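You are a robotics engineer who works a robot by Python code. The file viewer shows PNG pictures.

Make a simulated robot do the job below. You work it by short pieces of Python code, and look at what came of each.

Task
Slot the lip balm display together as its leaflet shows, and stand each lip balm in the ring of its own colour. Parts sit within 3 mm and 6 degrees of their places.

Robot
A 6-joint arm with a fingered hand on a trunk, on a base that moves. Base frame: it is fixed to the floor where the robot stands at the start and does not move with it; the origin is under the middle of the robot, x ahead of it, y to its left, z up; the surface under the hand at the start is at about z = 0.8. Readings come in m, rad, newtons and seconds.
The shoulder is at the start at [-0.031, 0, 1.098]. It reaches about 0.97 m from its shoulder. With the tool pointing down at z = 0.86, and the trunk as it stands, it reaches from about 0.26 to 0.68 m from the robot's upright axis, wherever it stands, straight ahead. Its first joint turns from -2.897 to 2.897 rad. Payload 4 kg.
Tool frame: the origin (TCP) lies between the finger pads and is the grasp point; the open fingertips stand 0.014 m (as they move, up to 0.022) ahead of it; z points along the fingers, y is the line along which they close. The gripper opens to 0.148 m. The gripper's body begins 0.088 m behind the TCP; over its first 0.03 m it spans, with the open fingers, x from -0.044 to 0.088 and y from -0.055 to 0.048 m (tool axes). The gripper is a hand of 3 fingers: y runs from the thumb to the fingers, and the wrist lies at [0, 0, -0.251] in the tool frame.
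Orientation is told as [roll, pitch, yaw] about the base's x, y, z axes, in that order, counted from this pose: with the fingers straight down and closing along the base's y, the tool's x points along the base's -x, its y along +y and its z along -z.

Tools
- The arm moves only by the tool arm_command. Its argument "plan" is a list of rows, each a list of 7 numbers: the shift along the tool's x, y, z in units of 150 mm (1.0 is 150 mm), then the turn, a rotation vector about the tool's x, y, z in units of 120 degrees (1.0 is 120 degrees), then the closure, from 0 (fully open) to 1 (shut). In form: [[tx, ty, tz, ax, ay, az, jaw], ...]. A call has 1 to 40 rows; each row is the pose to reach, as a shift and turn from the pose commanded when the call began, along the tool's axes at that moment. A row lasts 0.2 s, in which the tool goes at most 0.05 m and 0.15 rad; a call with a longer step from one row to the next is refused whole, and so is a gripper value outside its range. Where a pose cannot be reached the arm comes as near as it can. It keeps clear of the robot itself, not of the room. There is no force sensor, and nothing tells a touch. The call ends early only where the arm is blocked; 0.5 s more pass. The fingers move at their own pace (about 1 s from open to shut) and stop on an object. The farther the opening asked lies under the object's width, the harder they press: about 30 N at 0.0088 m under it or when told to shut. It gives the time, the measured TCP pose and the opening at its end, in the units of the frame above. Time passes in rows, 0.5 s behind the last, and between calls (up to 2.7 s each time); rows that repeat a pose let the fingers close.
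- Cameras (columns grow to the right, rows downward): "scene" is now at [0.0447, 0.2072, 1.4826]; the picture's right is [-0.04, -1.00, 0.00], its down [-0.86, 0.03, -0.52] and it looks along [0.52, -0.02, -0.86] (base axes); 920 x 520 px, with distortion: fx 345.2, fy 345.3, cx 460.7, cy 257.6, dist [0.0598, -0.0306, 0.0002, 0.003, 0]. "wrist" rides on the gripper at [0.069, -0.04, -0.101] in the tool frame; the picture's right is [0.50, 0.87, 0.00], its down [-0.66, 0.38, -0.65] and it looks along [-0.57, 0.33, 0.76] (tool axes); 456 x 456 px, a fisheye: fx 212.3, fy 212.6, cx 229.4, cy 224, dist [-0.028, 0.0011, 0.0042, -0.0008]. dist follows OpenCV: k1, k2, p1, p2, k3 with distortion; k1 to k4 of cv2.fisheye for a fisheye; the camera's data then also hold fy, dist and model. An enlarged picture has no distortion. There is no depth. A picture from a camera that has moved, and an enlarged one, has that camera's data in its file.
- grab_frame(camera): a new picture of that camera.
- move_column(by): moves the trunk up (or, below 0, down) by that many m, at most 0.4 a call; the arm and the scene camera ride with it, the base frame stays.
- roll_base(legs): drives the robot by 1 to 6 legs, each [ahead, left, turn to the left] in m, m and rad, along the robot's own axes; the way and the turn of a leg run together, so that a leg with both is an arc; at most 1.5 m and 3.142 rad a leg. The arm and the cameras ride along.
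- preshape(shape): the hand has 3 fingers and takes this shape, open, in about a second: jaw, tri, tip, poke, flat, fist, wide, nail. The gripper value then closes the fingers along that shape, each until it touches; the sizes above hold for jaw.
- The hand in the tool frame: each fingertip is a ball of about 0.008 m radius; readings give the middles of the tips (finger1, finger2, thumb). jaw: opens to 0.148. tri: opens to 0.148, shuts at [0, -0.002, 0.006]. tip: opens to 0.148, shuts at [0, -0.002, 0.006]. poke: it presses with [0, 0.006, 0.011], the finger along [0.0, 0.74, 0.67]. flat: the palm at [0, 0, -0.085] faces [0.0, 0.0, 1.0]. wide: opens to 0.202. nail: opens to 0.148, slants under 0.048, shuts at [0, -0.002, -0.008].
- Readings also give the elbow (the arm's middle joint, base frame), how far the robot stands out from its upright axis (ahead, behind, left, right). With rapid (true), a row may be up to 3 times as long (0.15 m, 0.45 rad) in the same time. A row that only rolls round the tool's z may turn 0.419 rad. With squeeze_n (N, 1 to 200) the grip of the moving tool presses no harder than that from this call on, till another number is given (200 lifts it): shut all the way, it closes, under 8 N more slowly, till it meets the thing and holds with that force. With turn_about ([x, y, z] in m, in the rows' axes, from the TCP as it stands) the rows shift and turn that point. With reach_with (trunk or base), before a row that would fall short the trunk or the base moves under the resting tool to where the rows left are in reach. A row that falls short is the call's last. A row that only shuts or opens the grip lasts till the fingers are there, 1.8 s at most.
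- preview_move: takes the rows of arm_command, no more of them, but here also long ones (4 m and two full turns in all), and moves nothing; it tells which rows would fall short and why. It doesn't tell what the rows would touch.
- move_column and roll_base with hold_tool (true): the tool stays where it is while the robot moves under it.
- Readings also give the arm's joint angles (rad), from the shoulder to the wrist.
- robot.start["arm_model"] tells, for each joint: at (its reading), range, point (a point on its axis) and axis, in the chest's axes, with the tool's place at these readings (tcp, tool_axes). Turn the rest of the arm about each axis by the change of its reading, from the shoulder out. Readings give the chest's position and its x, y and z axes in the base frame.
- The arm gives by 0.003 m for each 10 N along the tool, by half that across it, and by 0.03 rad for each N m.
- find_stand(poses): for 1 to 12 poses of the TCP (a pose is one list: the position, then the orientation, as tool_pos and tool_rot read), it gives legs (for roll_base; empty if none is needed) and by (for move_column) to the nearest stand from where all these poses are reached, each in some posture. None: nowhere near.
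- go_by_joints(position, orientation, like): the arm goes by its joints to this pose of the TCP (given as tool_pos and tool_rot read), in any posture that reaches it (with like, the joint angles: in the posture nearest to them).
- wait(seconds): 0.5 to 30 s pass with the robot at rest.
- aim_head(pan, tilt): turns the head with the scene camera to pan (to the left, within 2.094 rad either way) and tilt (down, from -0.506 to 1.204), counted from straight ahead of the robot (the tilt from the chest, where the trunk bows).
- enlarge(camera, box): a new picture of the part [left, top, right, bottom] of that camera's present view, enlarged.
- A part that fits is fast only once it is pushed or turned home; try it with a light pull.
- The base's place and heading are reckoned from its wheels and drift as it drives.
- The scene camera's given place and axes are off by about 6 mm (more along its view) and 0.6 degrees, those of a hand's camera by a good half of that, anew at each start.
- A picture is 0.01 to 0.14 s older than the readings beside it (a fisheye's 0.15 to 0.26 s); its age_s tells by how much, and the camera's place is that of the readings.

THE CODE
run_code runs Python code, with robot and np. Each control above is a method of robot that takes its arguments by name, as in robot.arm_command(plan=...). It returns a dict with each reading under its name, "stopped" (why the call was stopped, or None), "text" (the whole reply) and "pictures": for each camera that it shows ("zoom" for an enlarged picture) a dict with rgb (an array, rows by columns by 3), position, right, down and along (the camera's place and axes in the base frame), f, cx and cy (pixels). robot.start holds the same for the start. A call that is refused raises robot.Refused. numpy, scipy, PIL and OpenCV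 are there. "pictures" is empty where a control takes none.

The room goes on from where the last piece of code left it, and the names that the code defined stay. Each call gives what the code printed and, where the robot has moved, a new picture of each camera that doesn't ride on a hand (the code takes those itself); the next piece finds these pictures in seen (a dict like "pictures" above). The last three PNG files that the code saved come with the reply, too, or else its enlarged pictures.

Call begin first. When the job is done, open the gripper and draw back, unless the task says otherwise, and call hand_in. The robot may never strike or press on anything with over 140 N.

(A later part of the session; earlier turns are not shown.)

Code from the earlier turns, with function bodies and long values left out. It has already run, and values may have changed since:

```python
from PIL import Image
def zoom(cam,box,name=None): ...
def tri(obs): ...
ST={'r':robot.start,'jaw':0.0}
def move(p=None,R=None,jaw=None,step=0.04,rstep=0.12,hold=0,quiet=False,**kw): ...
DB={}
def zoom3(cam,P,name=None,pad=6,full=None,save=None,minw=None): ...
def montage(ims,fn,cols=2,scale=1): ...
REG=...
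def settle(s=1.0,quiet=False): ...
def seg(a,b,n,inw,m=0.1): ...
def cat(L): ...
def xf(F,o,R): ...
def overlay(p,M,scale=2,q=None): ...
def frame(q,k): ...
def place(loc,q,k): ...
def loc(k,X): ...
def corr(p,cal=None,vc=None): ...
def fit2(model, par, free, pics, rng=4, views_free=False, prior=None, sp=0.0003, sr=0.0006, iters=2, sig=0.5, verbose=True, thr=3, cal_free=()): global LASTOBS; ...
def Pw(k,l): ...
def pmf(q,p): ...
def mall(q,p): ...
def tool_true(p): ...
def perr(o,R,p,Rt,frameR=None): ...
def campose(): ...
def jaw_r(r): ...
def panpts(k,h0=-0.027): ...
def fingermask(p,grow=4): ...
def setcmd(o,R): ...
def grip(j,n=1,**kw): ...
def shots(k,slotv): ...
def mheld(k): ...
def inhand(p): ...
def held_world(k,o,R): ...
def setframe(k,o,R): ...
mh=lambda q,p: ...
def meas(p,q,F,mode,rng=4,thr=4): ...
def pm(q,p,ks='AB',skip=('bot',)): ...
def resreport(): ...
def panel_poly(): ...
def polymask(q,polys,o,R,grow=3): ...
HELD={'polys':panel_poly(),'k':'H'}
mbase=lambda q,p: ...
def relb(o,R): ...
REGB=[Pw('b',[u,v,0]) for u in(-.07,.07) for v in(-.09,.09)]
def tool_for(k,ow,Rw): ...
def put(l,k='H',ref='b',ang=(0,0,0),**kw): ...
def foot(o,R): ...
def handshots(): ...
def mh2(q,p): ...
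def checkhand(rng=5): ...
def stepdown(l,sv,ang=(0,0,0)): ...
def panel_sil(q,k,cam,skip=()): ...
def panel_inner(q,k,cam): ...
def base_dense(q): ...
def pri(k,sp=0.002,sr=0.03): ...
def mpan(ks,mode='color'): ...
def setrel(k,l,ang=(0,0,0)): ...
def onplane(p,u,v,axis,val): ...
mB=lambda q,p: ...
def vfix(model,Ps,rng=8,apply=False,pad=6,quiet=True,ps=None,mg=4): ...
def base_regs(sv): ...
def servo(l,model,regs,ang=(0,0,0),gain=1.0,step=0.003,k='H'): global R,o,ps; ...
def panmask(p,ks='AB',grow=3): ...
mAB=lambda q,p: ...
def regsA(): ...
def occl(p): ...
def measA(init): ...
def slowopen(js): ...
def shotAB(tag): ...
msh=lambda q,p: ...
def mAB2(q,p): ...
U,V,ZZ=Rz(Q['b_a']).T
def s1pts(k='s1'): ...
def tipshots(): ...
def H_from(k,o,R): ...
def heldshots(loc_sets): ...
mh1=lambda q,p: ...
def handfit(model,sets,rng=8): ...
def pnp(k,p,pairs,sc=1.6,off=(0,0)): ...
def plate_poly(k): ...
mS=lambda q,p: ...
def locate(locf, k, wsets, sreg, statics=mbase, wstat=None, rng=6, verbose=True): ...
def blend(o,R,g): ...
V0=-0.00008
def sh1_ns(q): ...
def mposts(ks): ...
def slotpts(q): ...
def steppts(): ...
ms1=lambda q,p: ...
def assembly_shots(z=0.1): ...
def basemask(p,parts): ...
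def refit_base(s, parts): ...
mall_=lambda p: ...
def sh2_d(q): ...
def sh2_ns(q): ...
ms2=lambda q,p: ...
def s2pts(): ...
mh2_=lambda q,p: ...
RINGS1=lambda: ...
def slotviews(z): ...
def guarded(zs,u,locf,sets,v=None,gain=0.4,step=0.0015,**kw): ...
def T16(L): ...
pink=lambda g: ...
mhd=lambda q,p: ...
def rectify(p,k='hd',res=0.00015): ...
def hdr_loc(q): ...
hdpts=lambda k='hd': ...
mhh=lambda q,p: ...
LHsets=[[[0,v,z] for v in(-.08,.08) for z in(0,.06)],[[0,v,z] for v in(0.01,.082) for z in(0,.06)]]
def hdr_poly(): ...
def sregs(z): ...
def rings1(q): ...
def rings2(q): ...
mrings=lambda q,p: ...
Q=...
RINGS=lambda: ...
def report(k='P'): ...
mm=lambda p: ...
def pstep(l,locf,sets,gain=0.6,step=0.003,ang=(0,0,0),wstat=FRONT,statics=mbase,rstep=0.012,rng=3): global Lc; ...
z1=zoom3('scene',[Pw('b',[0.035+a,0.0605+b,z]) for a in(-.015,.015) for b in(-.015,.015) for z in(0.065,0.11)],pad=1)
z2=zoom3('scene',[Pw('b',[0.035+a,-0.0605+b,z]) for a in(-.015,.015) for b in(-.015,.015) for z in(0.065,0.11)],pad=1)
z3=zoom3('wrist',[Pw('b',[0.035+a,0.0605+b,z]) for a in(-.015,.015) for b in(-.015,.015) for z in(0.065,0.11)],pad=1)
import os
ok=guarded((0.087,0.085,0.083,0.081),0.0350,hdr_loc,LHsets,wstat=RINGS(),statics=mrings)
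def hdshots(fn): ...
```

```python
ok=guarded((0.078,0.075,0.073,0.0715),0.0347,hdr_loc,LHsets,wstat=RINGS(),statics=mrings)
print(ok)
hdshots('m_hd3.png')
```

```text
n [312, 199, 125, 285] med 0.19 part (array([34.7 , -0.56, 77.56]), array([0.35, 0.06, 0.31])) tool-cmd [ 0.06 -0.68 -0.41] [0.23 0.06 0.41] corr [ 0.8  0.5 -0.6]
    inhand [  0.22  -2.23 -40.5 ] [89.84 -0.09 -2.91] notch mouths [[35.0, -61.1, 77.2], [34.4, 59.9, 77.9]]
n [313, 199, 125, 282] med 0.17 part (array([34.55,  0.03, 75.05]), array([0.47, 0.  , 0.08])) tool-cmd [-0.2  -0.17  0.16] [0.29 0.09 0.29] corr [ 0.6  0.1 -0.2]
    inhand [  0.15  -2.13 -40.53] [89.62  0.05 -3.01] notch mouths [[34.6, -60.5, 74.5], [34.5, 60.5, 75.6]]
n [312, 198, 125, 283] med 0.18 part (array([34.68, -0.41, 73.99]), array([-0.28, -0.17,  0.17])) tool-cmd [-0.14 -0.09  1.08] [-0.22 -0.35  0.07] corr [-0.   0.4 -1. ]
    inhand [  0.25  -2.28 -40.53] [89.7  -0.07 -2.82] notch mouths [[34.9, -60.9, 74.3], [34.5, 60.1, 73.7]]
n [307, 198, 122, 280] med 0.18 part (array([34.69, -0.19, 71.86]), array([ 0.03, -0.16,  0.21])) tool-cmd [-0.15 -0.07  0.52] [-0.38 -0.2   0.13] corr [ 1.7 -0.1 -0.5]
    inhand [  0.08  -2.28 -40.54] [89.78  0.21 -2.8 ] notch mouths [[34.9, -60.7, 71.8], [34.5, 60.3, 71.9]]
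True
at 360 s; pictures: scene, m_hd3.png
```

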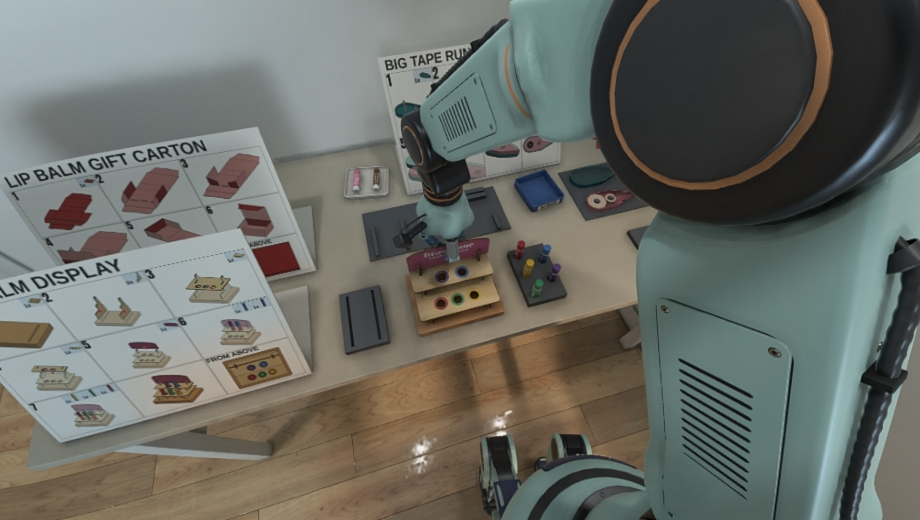

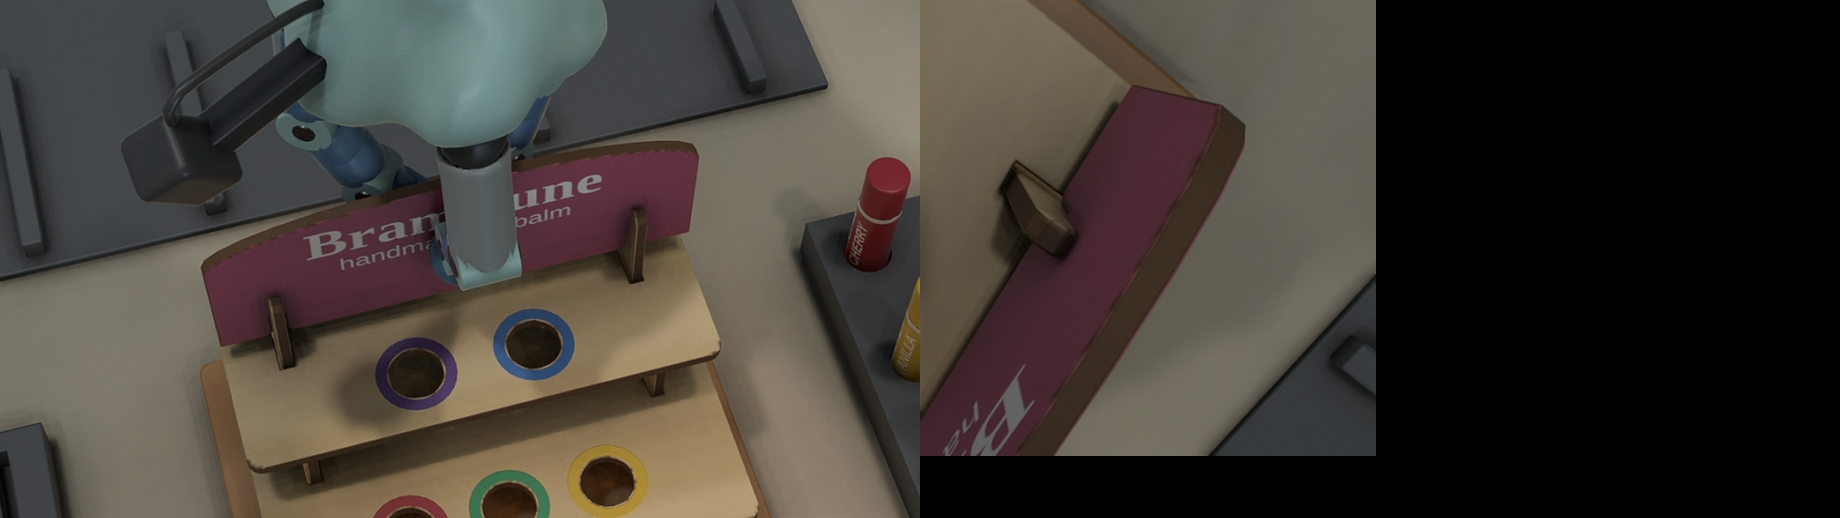

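```python
for z in (0.0700,0.0685,0.067):
    h0=Q['H_z']; 
    pstep([0.0347,V0,z],hdr_loc,LHsets,gain=0.0,step=0.001,wstat=RINGS(),statics=mrings)
    zz=relb(*frame(Q,'P'))[0][2]
    if zz-z*1000>1.8 or abs(Q['H_z']-h0)>0.0005: print('stopped'); break
hdshots('m_hd4.png')
```

```text
n [313, 200, 124, 277] med 0.18 part (array([34.62,  0.11, 71.79]), array([0.08, 0.3 , 0.16])) tool-cmd [0.05 0.12 1.41] [-0.02 -0.22 -0.26] corr [ 0.6 -0.5  0.1]
    inhand [  0.04  -2.59 -40.11] [90.19  0.24 -2.29] notch mouths [[34.8, -60.4, 71.7], [34.5, 60.6, 71.9]]
n [313, 202, 122, 279] med 0.18 part (array([34.58,  0.79, 71.85]), array([0.1 , 0.3 , 0.14])) tool-cmd [-0.02  0.78  2.98] [ 0.14  0.07 -0.32] corr [ 1.  -2.   0.2]
    inhand [  0.12  -2.66 -39.64] [90.64  0.1  -2.07] notch mouths [[34.7, -59.7, 71.7], [34.4, 61.3, 72.0]]
stopped
at 363 s; pictures: scene, m_hd4.png
```

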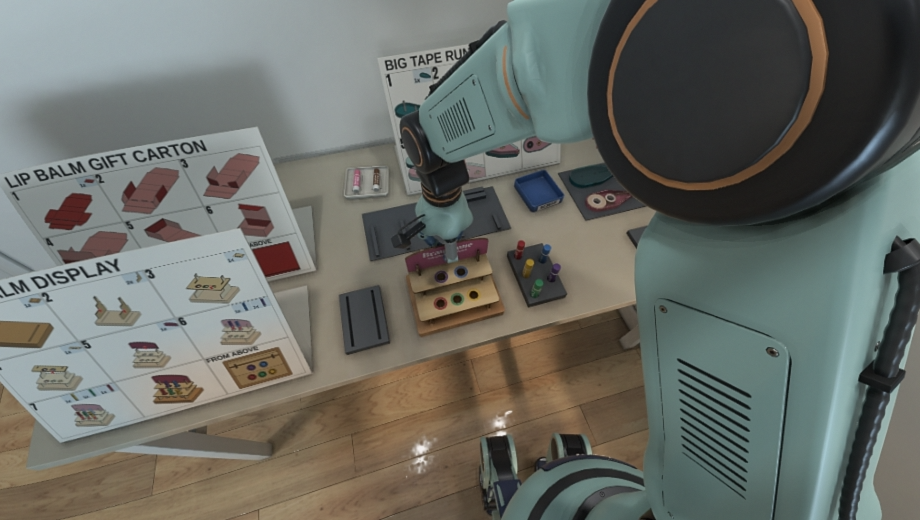

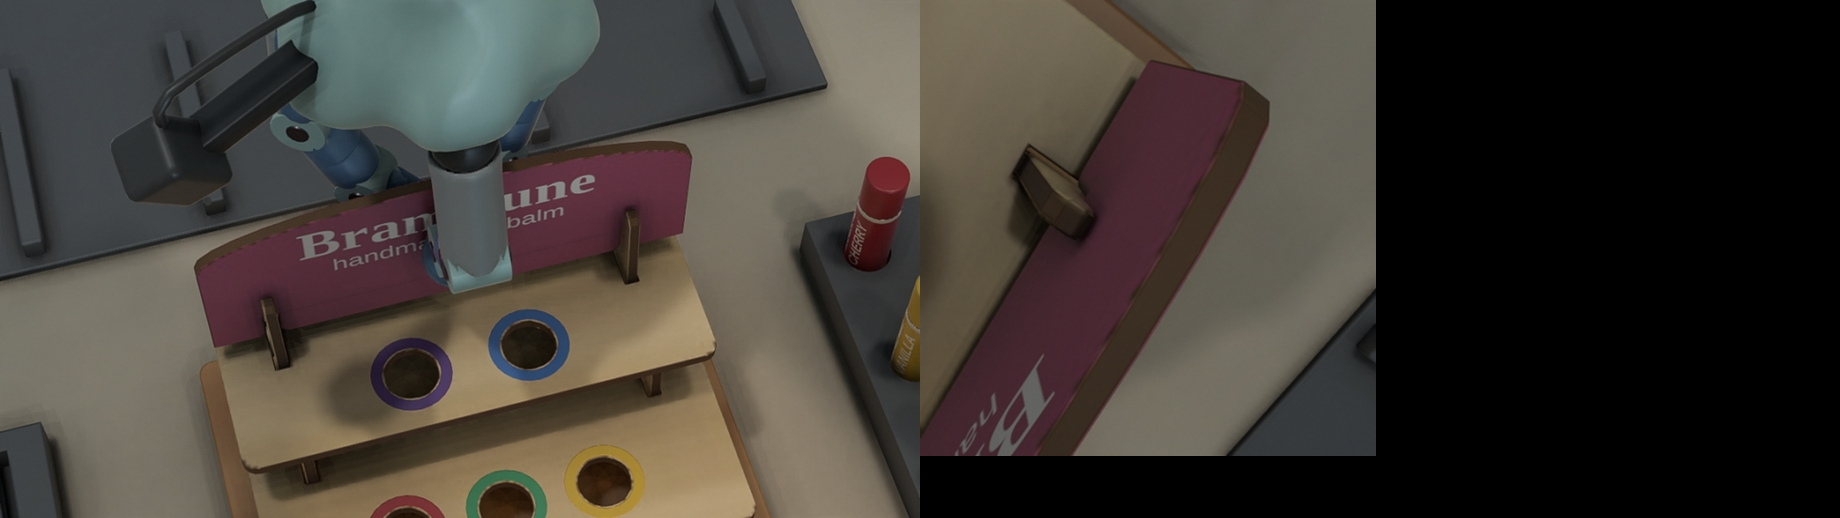

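```python
put([0.0347,V0,0.0712],step=0.001); settle(0.8)
hdshots('m_hd5.png')
```

```text
settled [0.3968, 0.2174, 0.9297] [ -2.01  -0.06 -76.72] gap 0.0057 err mm [-1.04  1.88  0.47] deg [ 0.08 -0.04 -0.1 ]
at 365 s; pictures: scene, m_hd5.png
```

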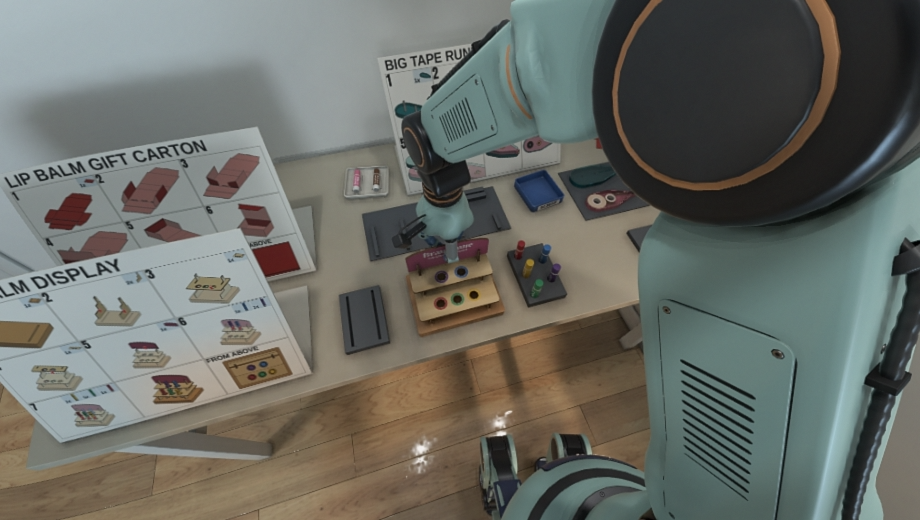

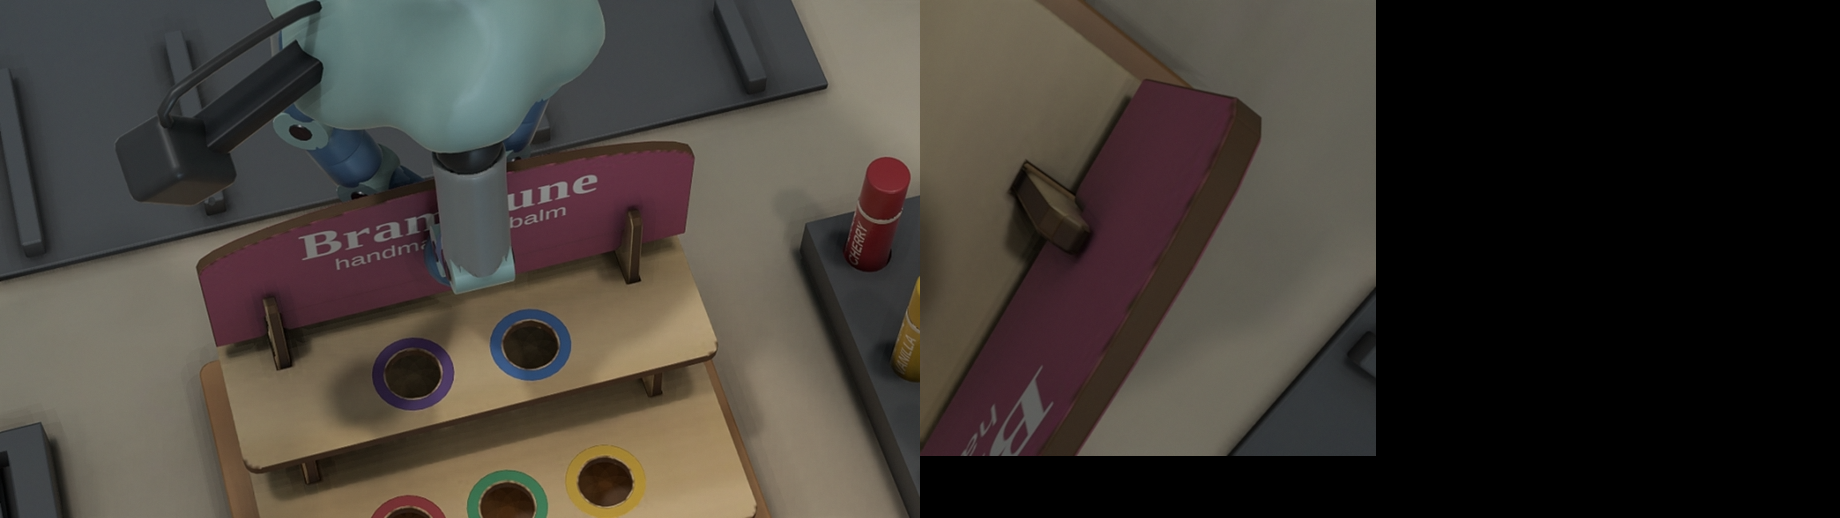

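```python
def stand(hk='P',verbose=True,upd_=True):
    s=zoom3('scene',REGB+[Pw('b',[0.05,v,0.13]) for v in(-.08,.08)],pad=3); s['mask']=fingermask(s,2)
    q=dict(Q)
    sb=dict(s,mask=basemask(s,['s1','s2']))
    fit2(mbase,q,[],[sb],rng=4,iters=2,views_free=True,sp=0.0005,sr=0.0005,verbose=False)
    q=fit2(mrings,q,['s1_x','s1_y','s1_a','s2_x','s2_y','s2_a'],[s],rng=8,iters=3,verbose=False)
    q={**Q,**q}
    q.update(fit2(lambda q,p:place(hdr_loc,q,hk),q,[hk+'_x',hk+'_y',hk+'_a'],[s],rng=8,iters=3,verbose=False))
    if verbose:
        for k in('s1','s2',hk): print(k,relb(*frame(q,k)))
    if upd_: Q.update(q)
    return s
s=stand(upd_=False)
```

```text
s1 (array([22.5 ,  0.81, 31.3 ]), array([0.  , 0.  , 0.06]))
s2 (array([34.36,  1.2 , 61.3 ]), array([0.  , 0.  , 0.05]))
P (array([34.37,  1.17, 71.85]), array([0.1 , 0.3 , 0.12]))
at 365 s; pictures: 1235_zoom.png
```

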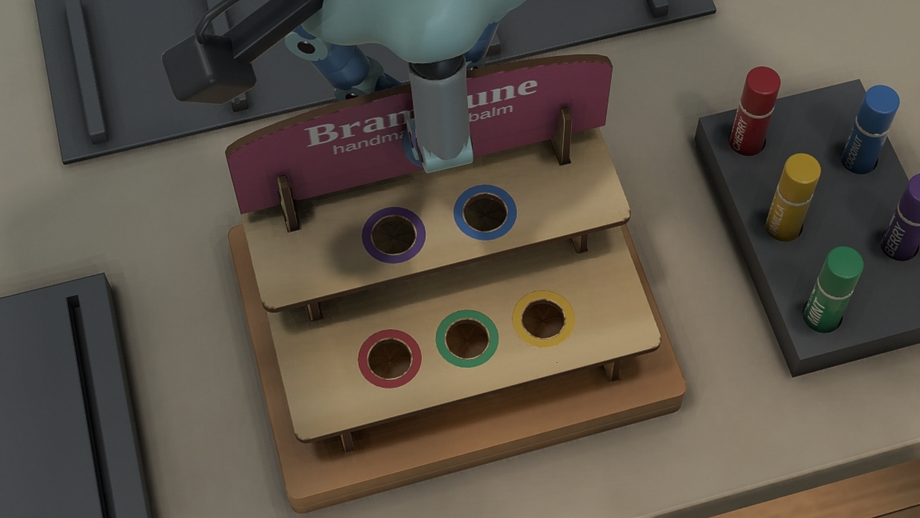

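```python
move(ST['cp']-0.0012*V+0.0003*ZZ,ST['cR'],step=0.0005,quiet=True); settle(0.8)
s=stand(upd_=False)
```

```text
settled [0.3982, 0.2163, 0.9306] [ -2.01  -0.06 -76.72] gap 0.0057 err mm [0.07 1.94 1.07] deg [ 0.08 -0.04 -0.1 ]
s1 (array([22.57,  0.33, 31.3 ]), array([0.  , 0.  , 0.02]))
s2 (array([34.42,  0.35, 61.3 ]), array([ 0.  ,  0.  , -0.07]))
P (array([34.68,  0.06, 71.85]), array([0.1 , 0.3 , 0.07]))
at 366 s; pictures: scene, 1239_zoom.png
```

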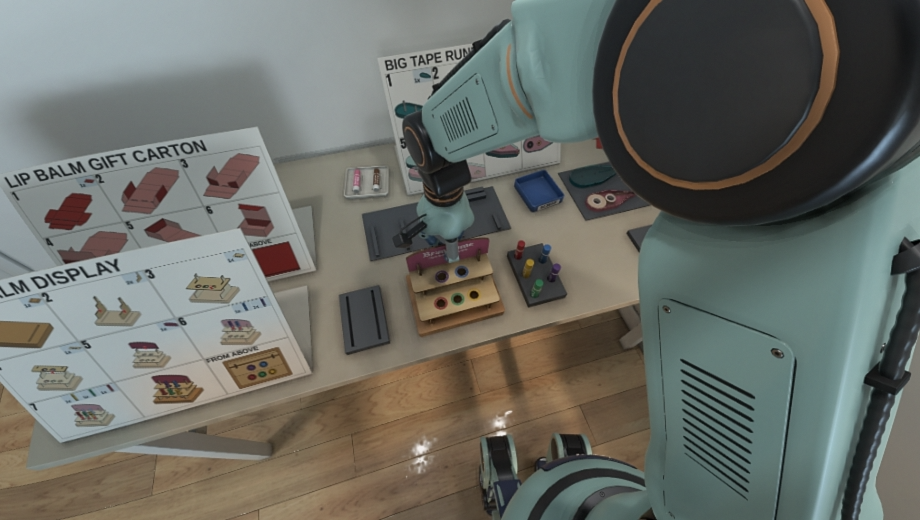

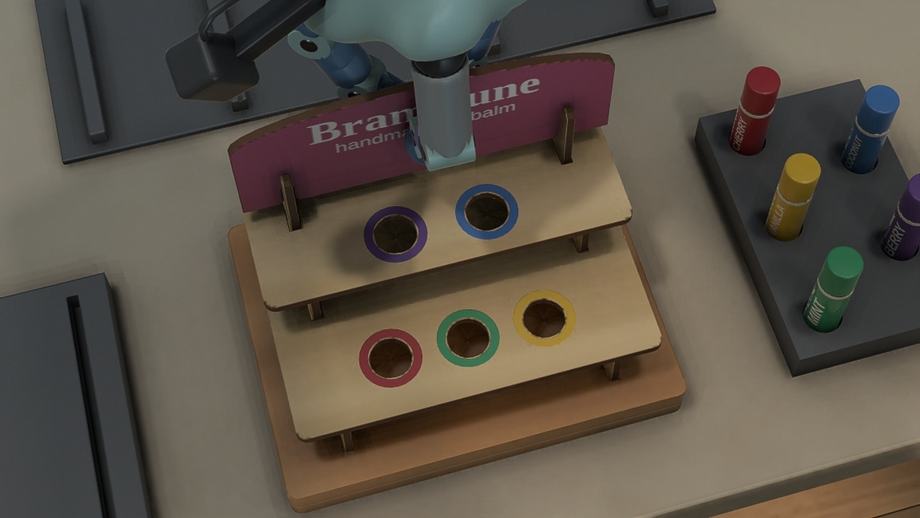

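```python
grip(1.0,squeeze_n=2)
slowopen((0.975,0.95,0.925,0.9,0.87,0.84,0.8,0.75))
HELD.clear()
s=stand(upd_=False)
move(ST['cp']+0.06*ZZ,ST['cR'],step=0.008,quiet=True); settle(0.8)
setframe('hd',*frame(Q,'P'))
s=stand('hd',upd_=True)
```

```text
jaw 1.0 gap 0.0049 [[6.6, 5.6, 5.5], [-6.1, 5.1, 4.9], [-0.1, -12.3, 6.0]] [0.3985, 0.2163, 0.9303]
s1 (array([22.49,  0.26, 31.3 ]), array([0.  , 0.  , 0.02]))
s2 (array([34.34,  0.26, 61.3 ]), array([0.  , 0.  , 0.05]))
P (array([34.44, -0.14, 71.85]), array([0.1 , 0.3 , 0.09]))
settled [0.3987, 0.2169, 0.9884] [ -2.06  -0.11 -76.78] gap 0.0383 err mm [ 0.57  2.54 -1.13] deg [ 0.01  0.   -0.16]
s1 (array([22.51,  0.29, 31.3 ]), array([0.  , 0.  , 0.06]))
s2 (array([34.36,  0.27, 61.3 ]), array([0.  , 0.  , 0.08]))
hd (array([34.45, -0.17, 71.85]), array([0.1 , 0.3 , 0.11]))
at 374 s; pictures: scene, 1246_zoom.png, 1250_zoom.png
```

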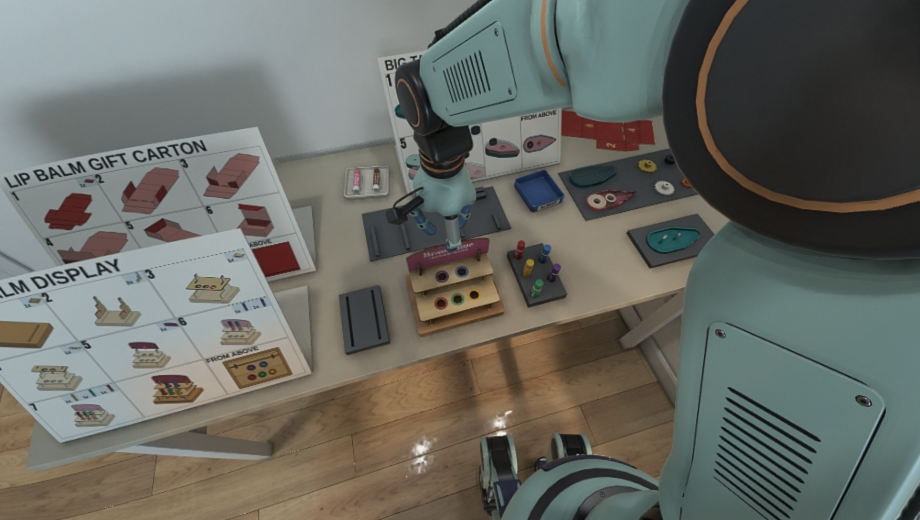

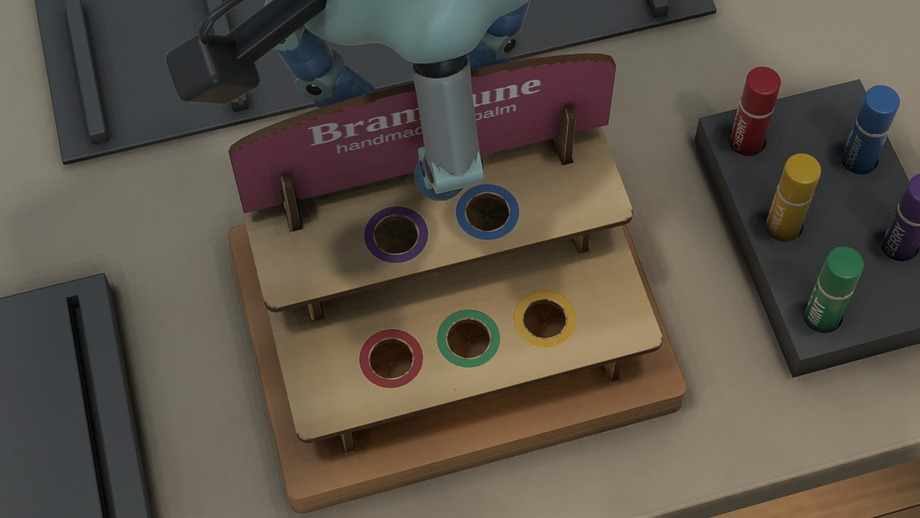

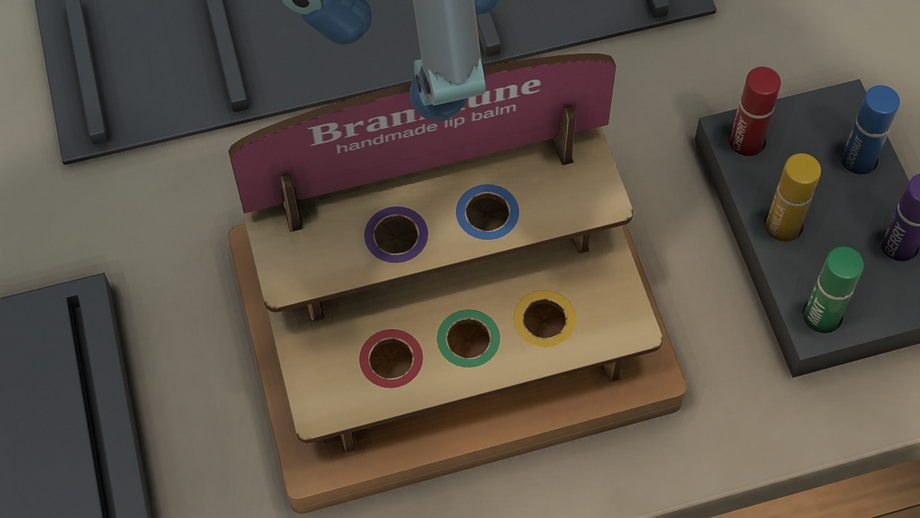

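```python
a=zoom('scene',[195,290,295,356],'l6.png')
b=zoom('scene',[45,375,145,441],'l7.png')
c=zoom('scene',[130,335,310,420],'l8.png')
print(list(DB.keys()))
```

```text
['v1_base', 'v1_sh1', 'v1_sh2', 'v1_rack', 'v1_balm', 'v1_hdr', 'v2_base', 'v2_sh1', 'v2_sh2', 'v2_rack', 'v2_balm', 'v2_hdr', 'v3_base', 'v3_sh1', 'v3_sh2', 'v3_rack', 'v3_balm', 'v3_hdr', 'v4_base', 'v4_sh1', 'v4_sh2', 'v4_rack', 'v4_balm', 'v4_hdr', 'v5_base', 'v5_sh1', 'v5_sh2', 'v5_rack', 'v5_balm', 'v5_hdr', 'v6_base', 'v6_sh1', 'v6_sh2', 'v6_rack', 'v6_balm', 'v6_hdr', 'w1_base', 'w1_sh1', 'w1_rack', 'w2_base', 'w2_sh1', 'w2_rack', 'w3_base', 'w3_sh1', 'w3_sh2', 'w3_rack', 'w3_hdr', 'w4_sh1', 'w4_sh2', 'w4_hdr', 'w5_base', 'w5_sh2', 'w5_balm', 'w5_hdr', 'w6_base', 'w6_sh2', 'w6_balm', 'w6_hdr', 'w7_base', 'w7_sh2', 'w7_balm', 'w8_base', 'w8_sh1', 'w8_sh2', 'w8_rack', 'w8_balm', 'w8_hdr', 'w9_base', 'w9_sh1', 'w9_sh2', 'w9_rack', 'w9_balm', 'w9_hdr', 'w10_base', 'w10_sh1', 'w10_rack', 'w10_pan', 'w11_rack', 'w11_base', 'w12_rack', 'g1_rack', 'g2', 'g3', 'h1', 'm1_b', 'm1_A', 'm1_B', 'm2_b', 'm2_A', 'm2_B', 'x1_hdr', 'x2_hdr', 'y1_hdr', 'y2_hdr', 'y3_hdr', 'ys_hdr']
at 374 s; pictures: l6.png, l7.png, l8.png
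```

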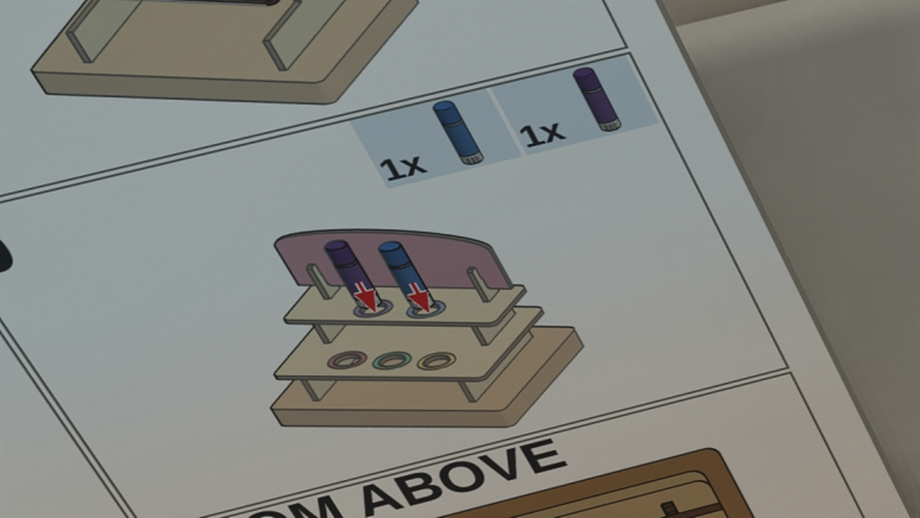

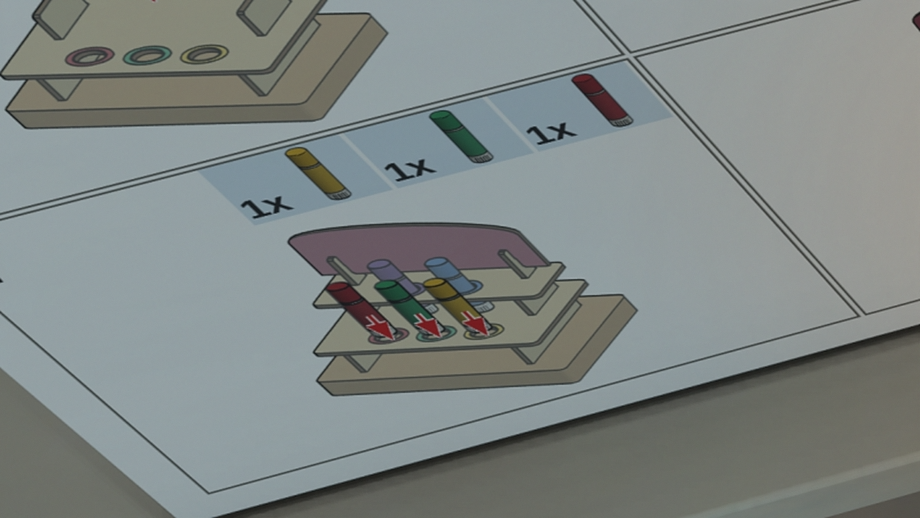

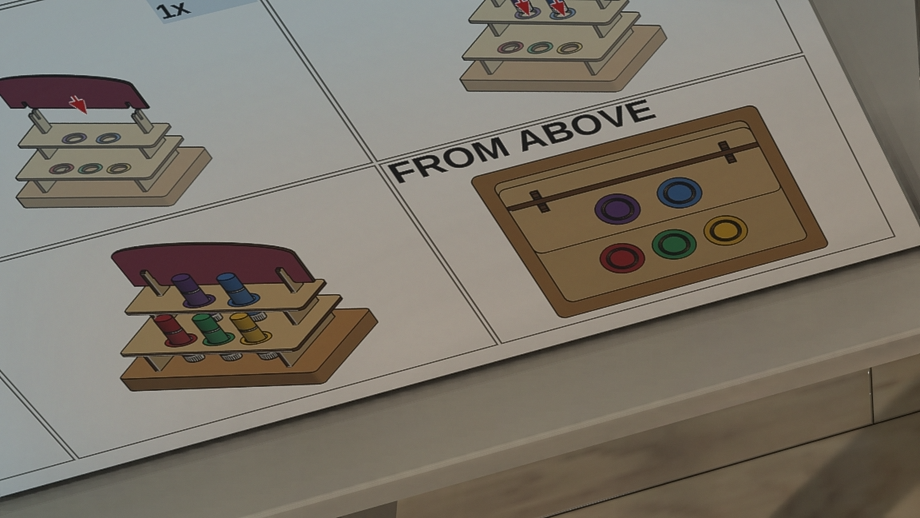

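```python
montage([DB[k] for k in ['w5_balm','w6_balm','w7_balm','w8_balm','w9_balm']],'mb.png',3,1)
for k in DB:
    if k.endswith('balm'): print(k,DB[k]['cam'],np.round(DB[k]['position'],3),round(DB[k]['f']))
```

```text
v1_balm wrist [0.269 0.146 1.148] 406
v2_balm wrist [0.364 0.256 1.14 ] 859
v3_balm wrist [0.478 0.304 1.14 ] 919
v4_balm wrist [0.395 0.387 1.14 ] 863
v5_balm wrist [0.382 0.243 1.138] 257
v6_balm wrist [0.404 0.186 1.141] 217
w5_balm wrist [0.364 0.279 1.12 ] 900
w6_balm wrist [0.494 0.298 1.129] 1225
w7_balm wrist [0.464 0.265 1.13 ] 810
w8_balm wrist [0.366 0.252 1.147] 837
w9_balm wrist [0.316 0.196 1.145] 630
at 374 s; pictures: mb.png
```

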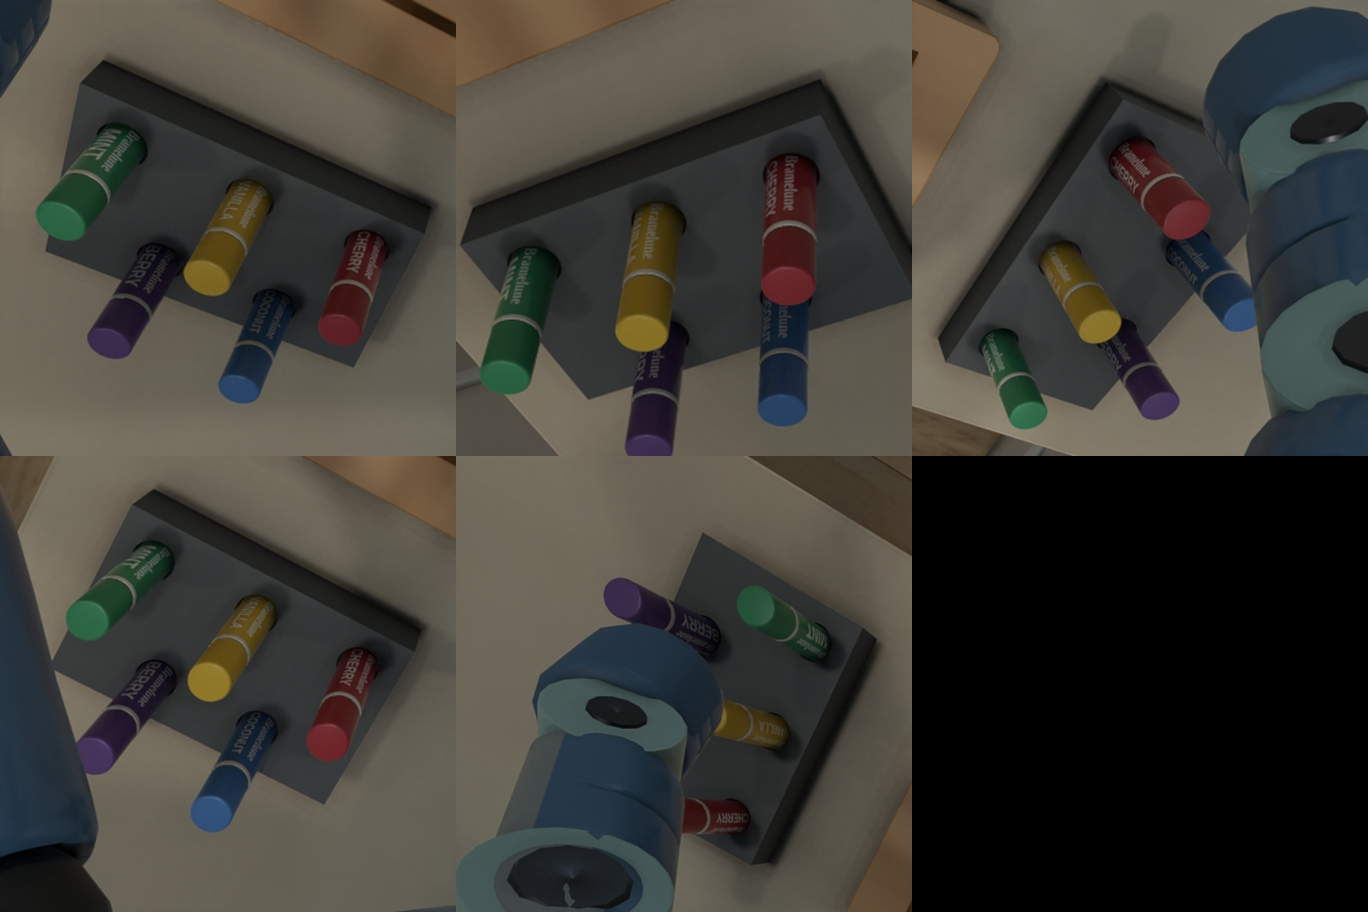

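```python
sb=zoom3('scene',REG['balm'],name='sb_balm',pad=3,save='sb.png')
tops={'green':[(62,219),(506-456,376),(1027-912,413),(87,621-456),(756-456,607-456)],
      'yellow':[(207,276),(642-456,332),(1099-912,324),(209,682-456),None],
      'red':[(341,328),(788-456,285),(1188-912,219),(328,742-456),None],
      'purple':[(109,341),None,(1159-912,404),(96,756-456),(623-456,598-456)],
      'blue':[(239,388),(782-456,410),(1239-912,315),(211,814-456),None]}
ks=['w5_balm','w6_balm','w7_balm','w8_balm','w9_balm']
```

```text
(obs)
at 374 s; pictures: sb.png
```

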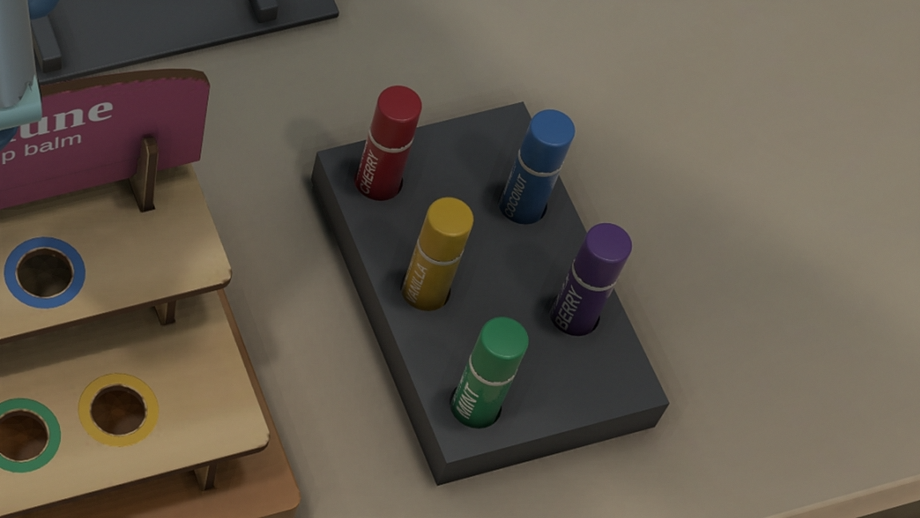

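```python
stop={'red':(399,104),'blue':(551,128),'yellow':(449,217),'purple':(608,243),'green':(504,338)}
CW={'red':np.array([1,-1,0.]),'green':np.array([-1,1,0.]),'blue':np.array([-1,0,1.]),'purple':np.array([0,-1,1.]),'yellow':np.array([.5,.5,-1.])}
WEAK={'red':1,'green':0,'blue':0,'purple':1,'yellow':2}
for c in tops:
    obs=[(corr(DB[k]),*uv) for k,uv in zip(ks,tops[c]) if uv]+[(corr(sb),*stop[c])]
    X,e=tri(obs); print(c,np.round(loc('b',X)*1000,1),e)
    for s_,v in zip(('x','y','z'),X): Q[c+'_'+s_]=v
    Q[c+'_a']=Q['b_a']; Q[c+'_rx']=0.; Q[c+'_ry']=0.
Q['bm_rc']=0.0082; Q['bm_rb']=0.0079; Q['bm_zb']=0.0215; Q['bm_rt']=0.0080
def ridge(ch):
    def f(g):
        I=np.cumsum(g[...,ch],1)*0.25
        from scipy.ndimage import uniform_filter1d
        return I-uniform_filter1d(I,41,axis=1,mode='nearest')
    return f
def balm_loc(q,cam,c,zlo=0.045,top=True,band=True,ztop=0.003):
    # local: origin top centre, z up; cam = camera position in that frame
    d=np.hypot(cam[0],cam[1]); a0=np.arctan2(cam[1],cam[0]); out={}; w=CW[c]; md=lambda g:g@w
    L=[]
    for r,z0,z1,n in((q['bm_rc'],ztop,q['bm_zb']-0.002,8),(q['bm_rb'],q['bm_zb']+0.003,zlo,14)):
        da=np.arccos(min(r/d,1))
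        for s in(-1,1):
            e=np.array([np.cos(a0+s*da),np.sin(a0+s*da),0])
            L.append(seg(r*e+[0,0,-z0],r*e+[0,0,-z1],n,-e,0.0))
    out['sil']=(cat(L),md,1.0)
    if top:
        a=a0+np.pi+np.linspace(-1.2,1.2,13); e=np.stack([np.cos(a),np.sin(a),0*a],1)
        out['top']=((q['bm_rt']*e+[0,0,-0.0005],np.stack([-np.sin(a),np.cos(a),0*a],1),-e),md,1.0)
    if band:
        a=a0+np.linspace(-1.0,1.0,11); e=np.stack([np.cos(a),np.sin(a),0*a],1)
        out['band']=((q['bm_rb']*e+[0,0,-q['bm_zb']],np.stack([-np.sin(a),np.cos(a),0*a],1),np.tile([0,0,1.],(11,1))),ridge(WEAK[c]),1.0)
    return out
def mbalm(c,k=None,**kw):
    k=k or c
    def m(q,p):
        o,R=frame(q,k); cam=R.T@(corr(p)['position']-o)
        return {k+'.'+n:(xf(F,o,R),md,w) for n,(F,md,w) in balm_loc(q,cam,c,**kw).items()}
    return m
COL=['red','yellow','green','blue','purple']
def mbalms(cs,**kw):
    ms=[mbalm(c,**kw) for c in cs]
    def m(q,p):
        d={}
        for f in ms: d.update(f(q,p))
        return d
    return m
pics=[{k:v for k,v in DB[k_].items() if k!='mask'} for k_ in ['w5_balm','w6_balm','w8_balm','w7_balm']]+[sb]
fr=[c+'_'+s for c in COL for s in('x','y','z','rx','ry')]+['bm_rc','bm_rb','bm_zb','bm_rt']
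q=fit2(mbalms(COL),Q,fr,pics,rng=4,iters=3,views_free=False)
Q.update(q)
for c in COL: print(c,relb(*frame(Q,c)))
montage([overlay(p,mbalms(COL)(Q,p),2) for p in pics[:2]],'o1.png',2,1)
Image.fromarray(overlay(sb,mbalms(COL)(Q,sb),2)).save('o2.png')
```

```text
green [ -48.8 -161.4   50.8] [0.18, 0.21, 0.6, 0.62, 0.18, 0.11]
yellow [  -0.5 -161.3   51.1] [0.31, 0.2, 0.55, 0.41, 0.09]
red [  47.8 -161.5   51.4] [0.45, 0.28, 0.51, 0.25, 0.21]
purple [ -24.7 -209.8   50.6] [0.54, 0.28, 0.86, 0.2, 0.05]
blue [  23.2 -208.8   52. ] [0.25, 0.43, 1.4, 0.62, 0.3]
n 1545 med|r| 0.287 rms 0.467 per pic [(321, 0.26), (297, 0.28), (314, 0.28), (311, 0.34), (302, 0.26)]
red_x=445.48(0.03)  red_y=61.01(0.05)  red_z=870.73(0.07)  red_rx=0.02d(0.11)  red_ry=-0.01d(0.06)  yellow_x=398.63(0.02)  yellow_y=49.39(0.05)  yellow_z=870.75(0.07)  yellow_rx=0.11d(0.10)  yellow_ry=0.11d(0.06)  green_x=351.79(0.02)  green_y=37.77(0.04)  green_z=870.64(0.07)  green_rx=-0.04d(0.10)  green_ry=0.21d(0.07)  blue_x=433.68(0.03)  blue_y=8.31(0.06)  blue_z=870.73(0.07)  blue_rx=0.45d(0.15)  blue_ry=0.06d(0.06)  purple_x=386.79(0.03)  purple_y=-3.31(0.05)  purple_z=870.72(0.07)  purple_rx=0.24d(0.15)  purple_ry=0.08d(0.08)  bm_rc=7.79(0.01)  bm_rb=8.03(0.01)  bm_zb=18.88(0.06)  bm_rt=7.73(0.04)
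red (array([  47.59, -161.37,   52.22]), array([ 0.02, -0.01,  0.  ]))
yellow (array([  -0.68, -161.3 ,   52.23]), array([0.11, 0.11, 0.  ]))
green (array([ -48.94, -161.23,   52.12]), array([-0.04,  0.21,  0.  ]))
blue (array([  23.38, -209.64,   52.21]), array([ 0.45,  0.06, -0.  ]))
purple (array([ -24.94, -209.56,   52.2 ]), array([0.24, 0.08, 0.  ]))
at 374 s; pictures: o1.png, o2.png
```

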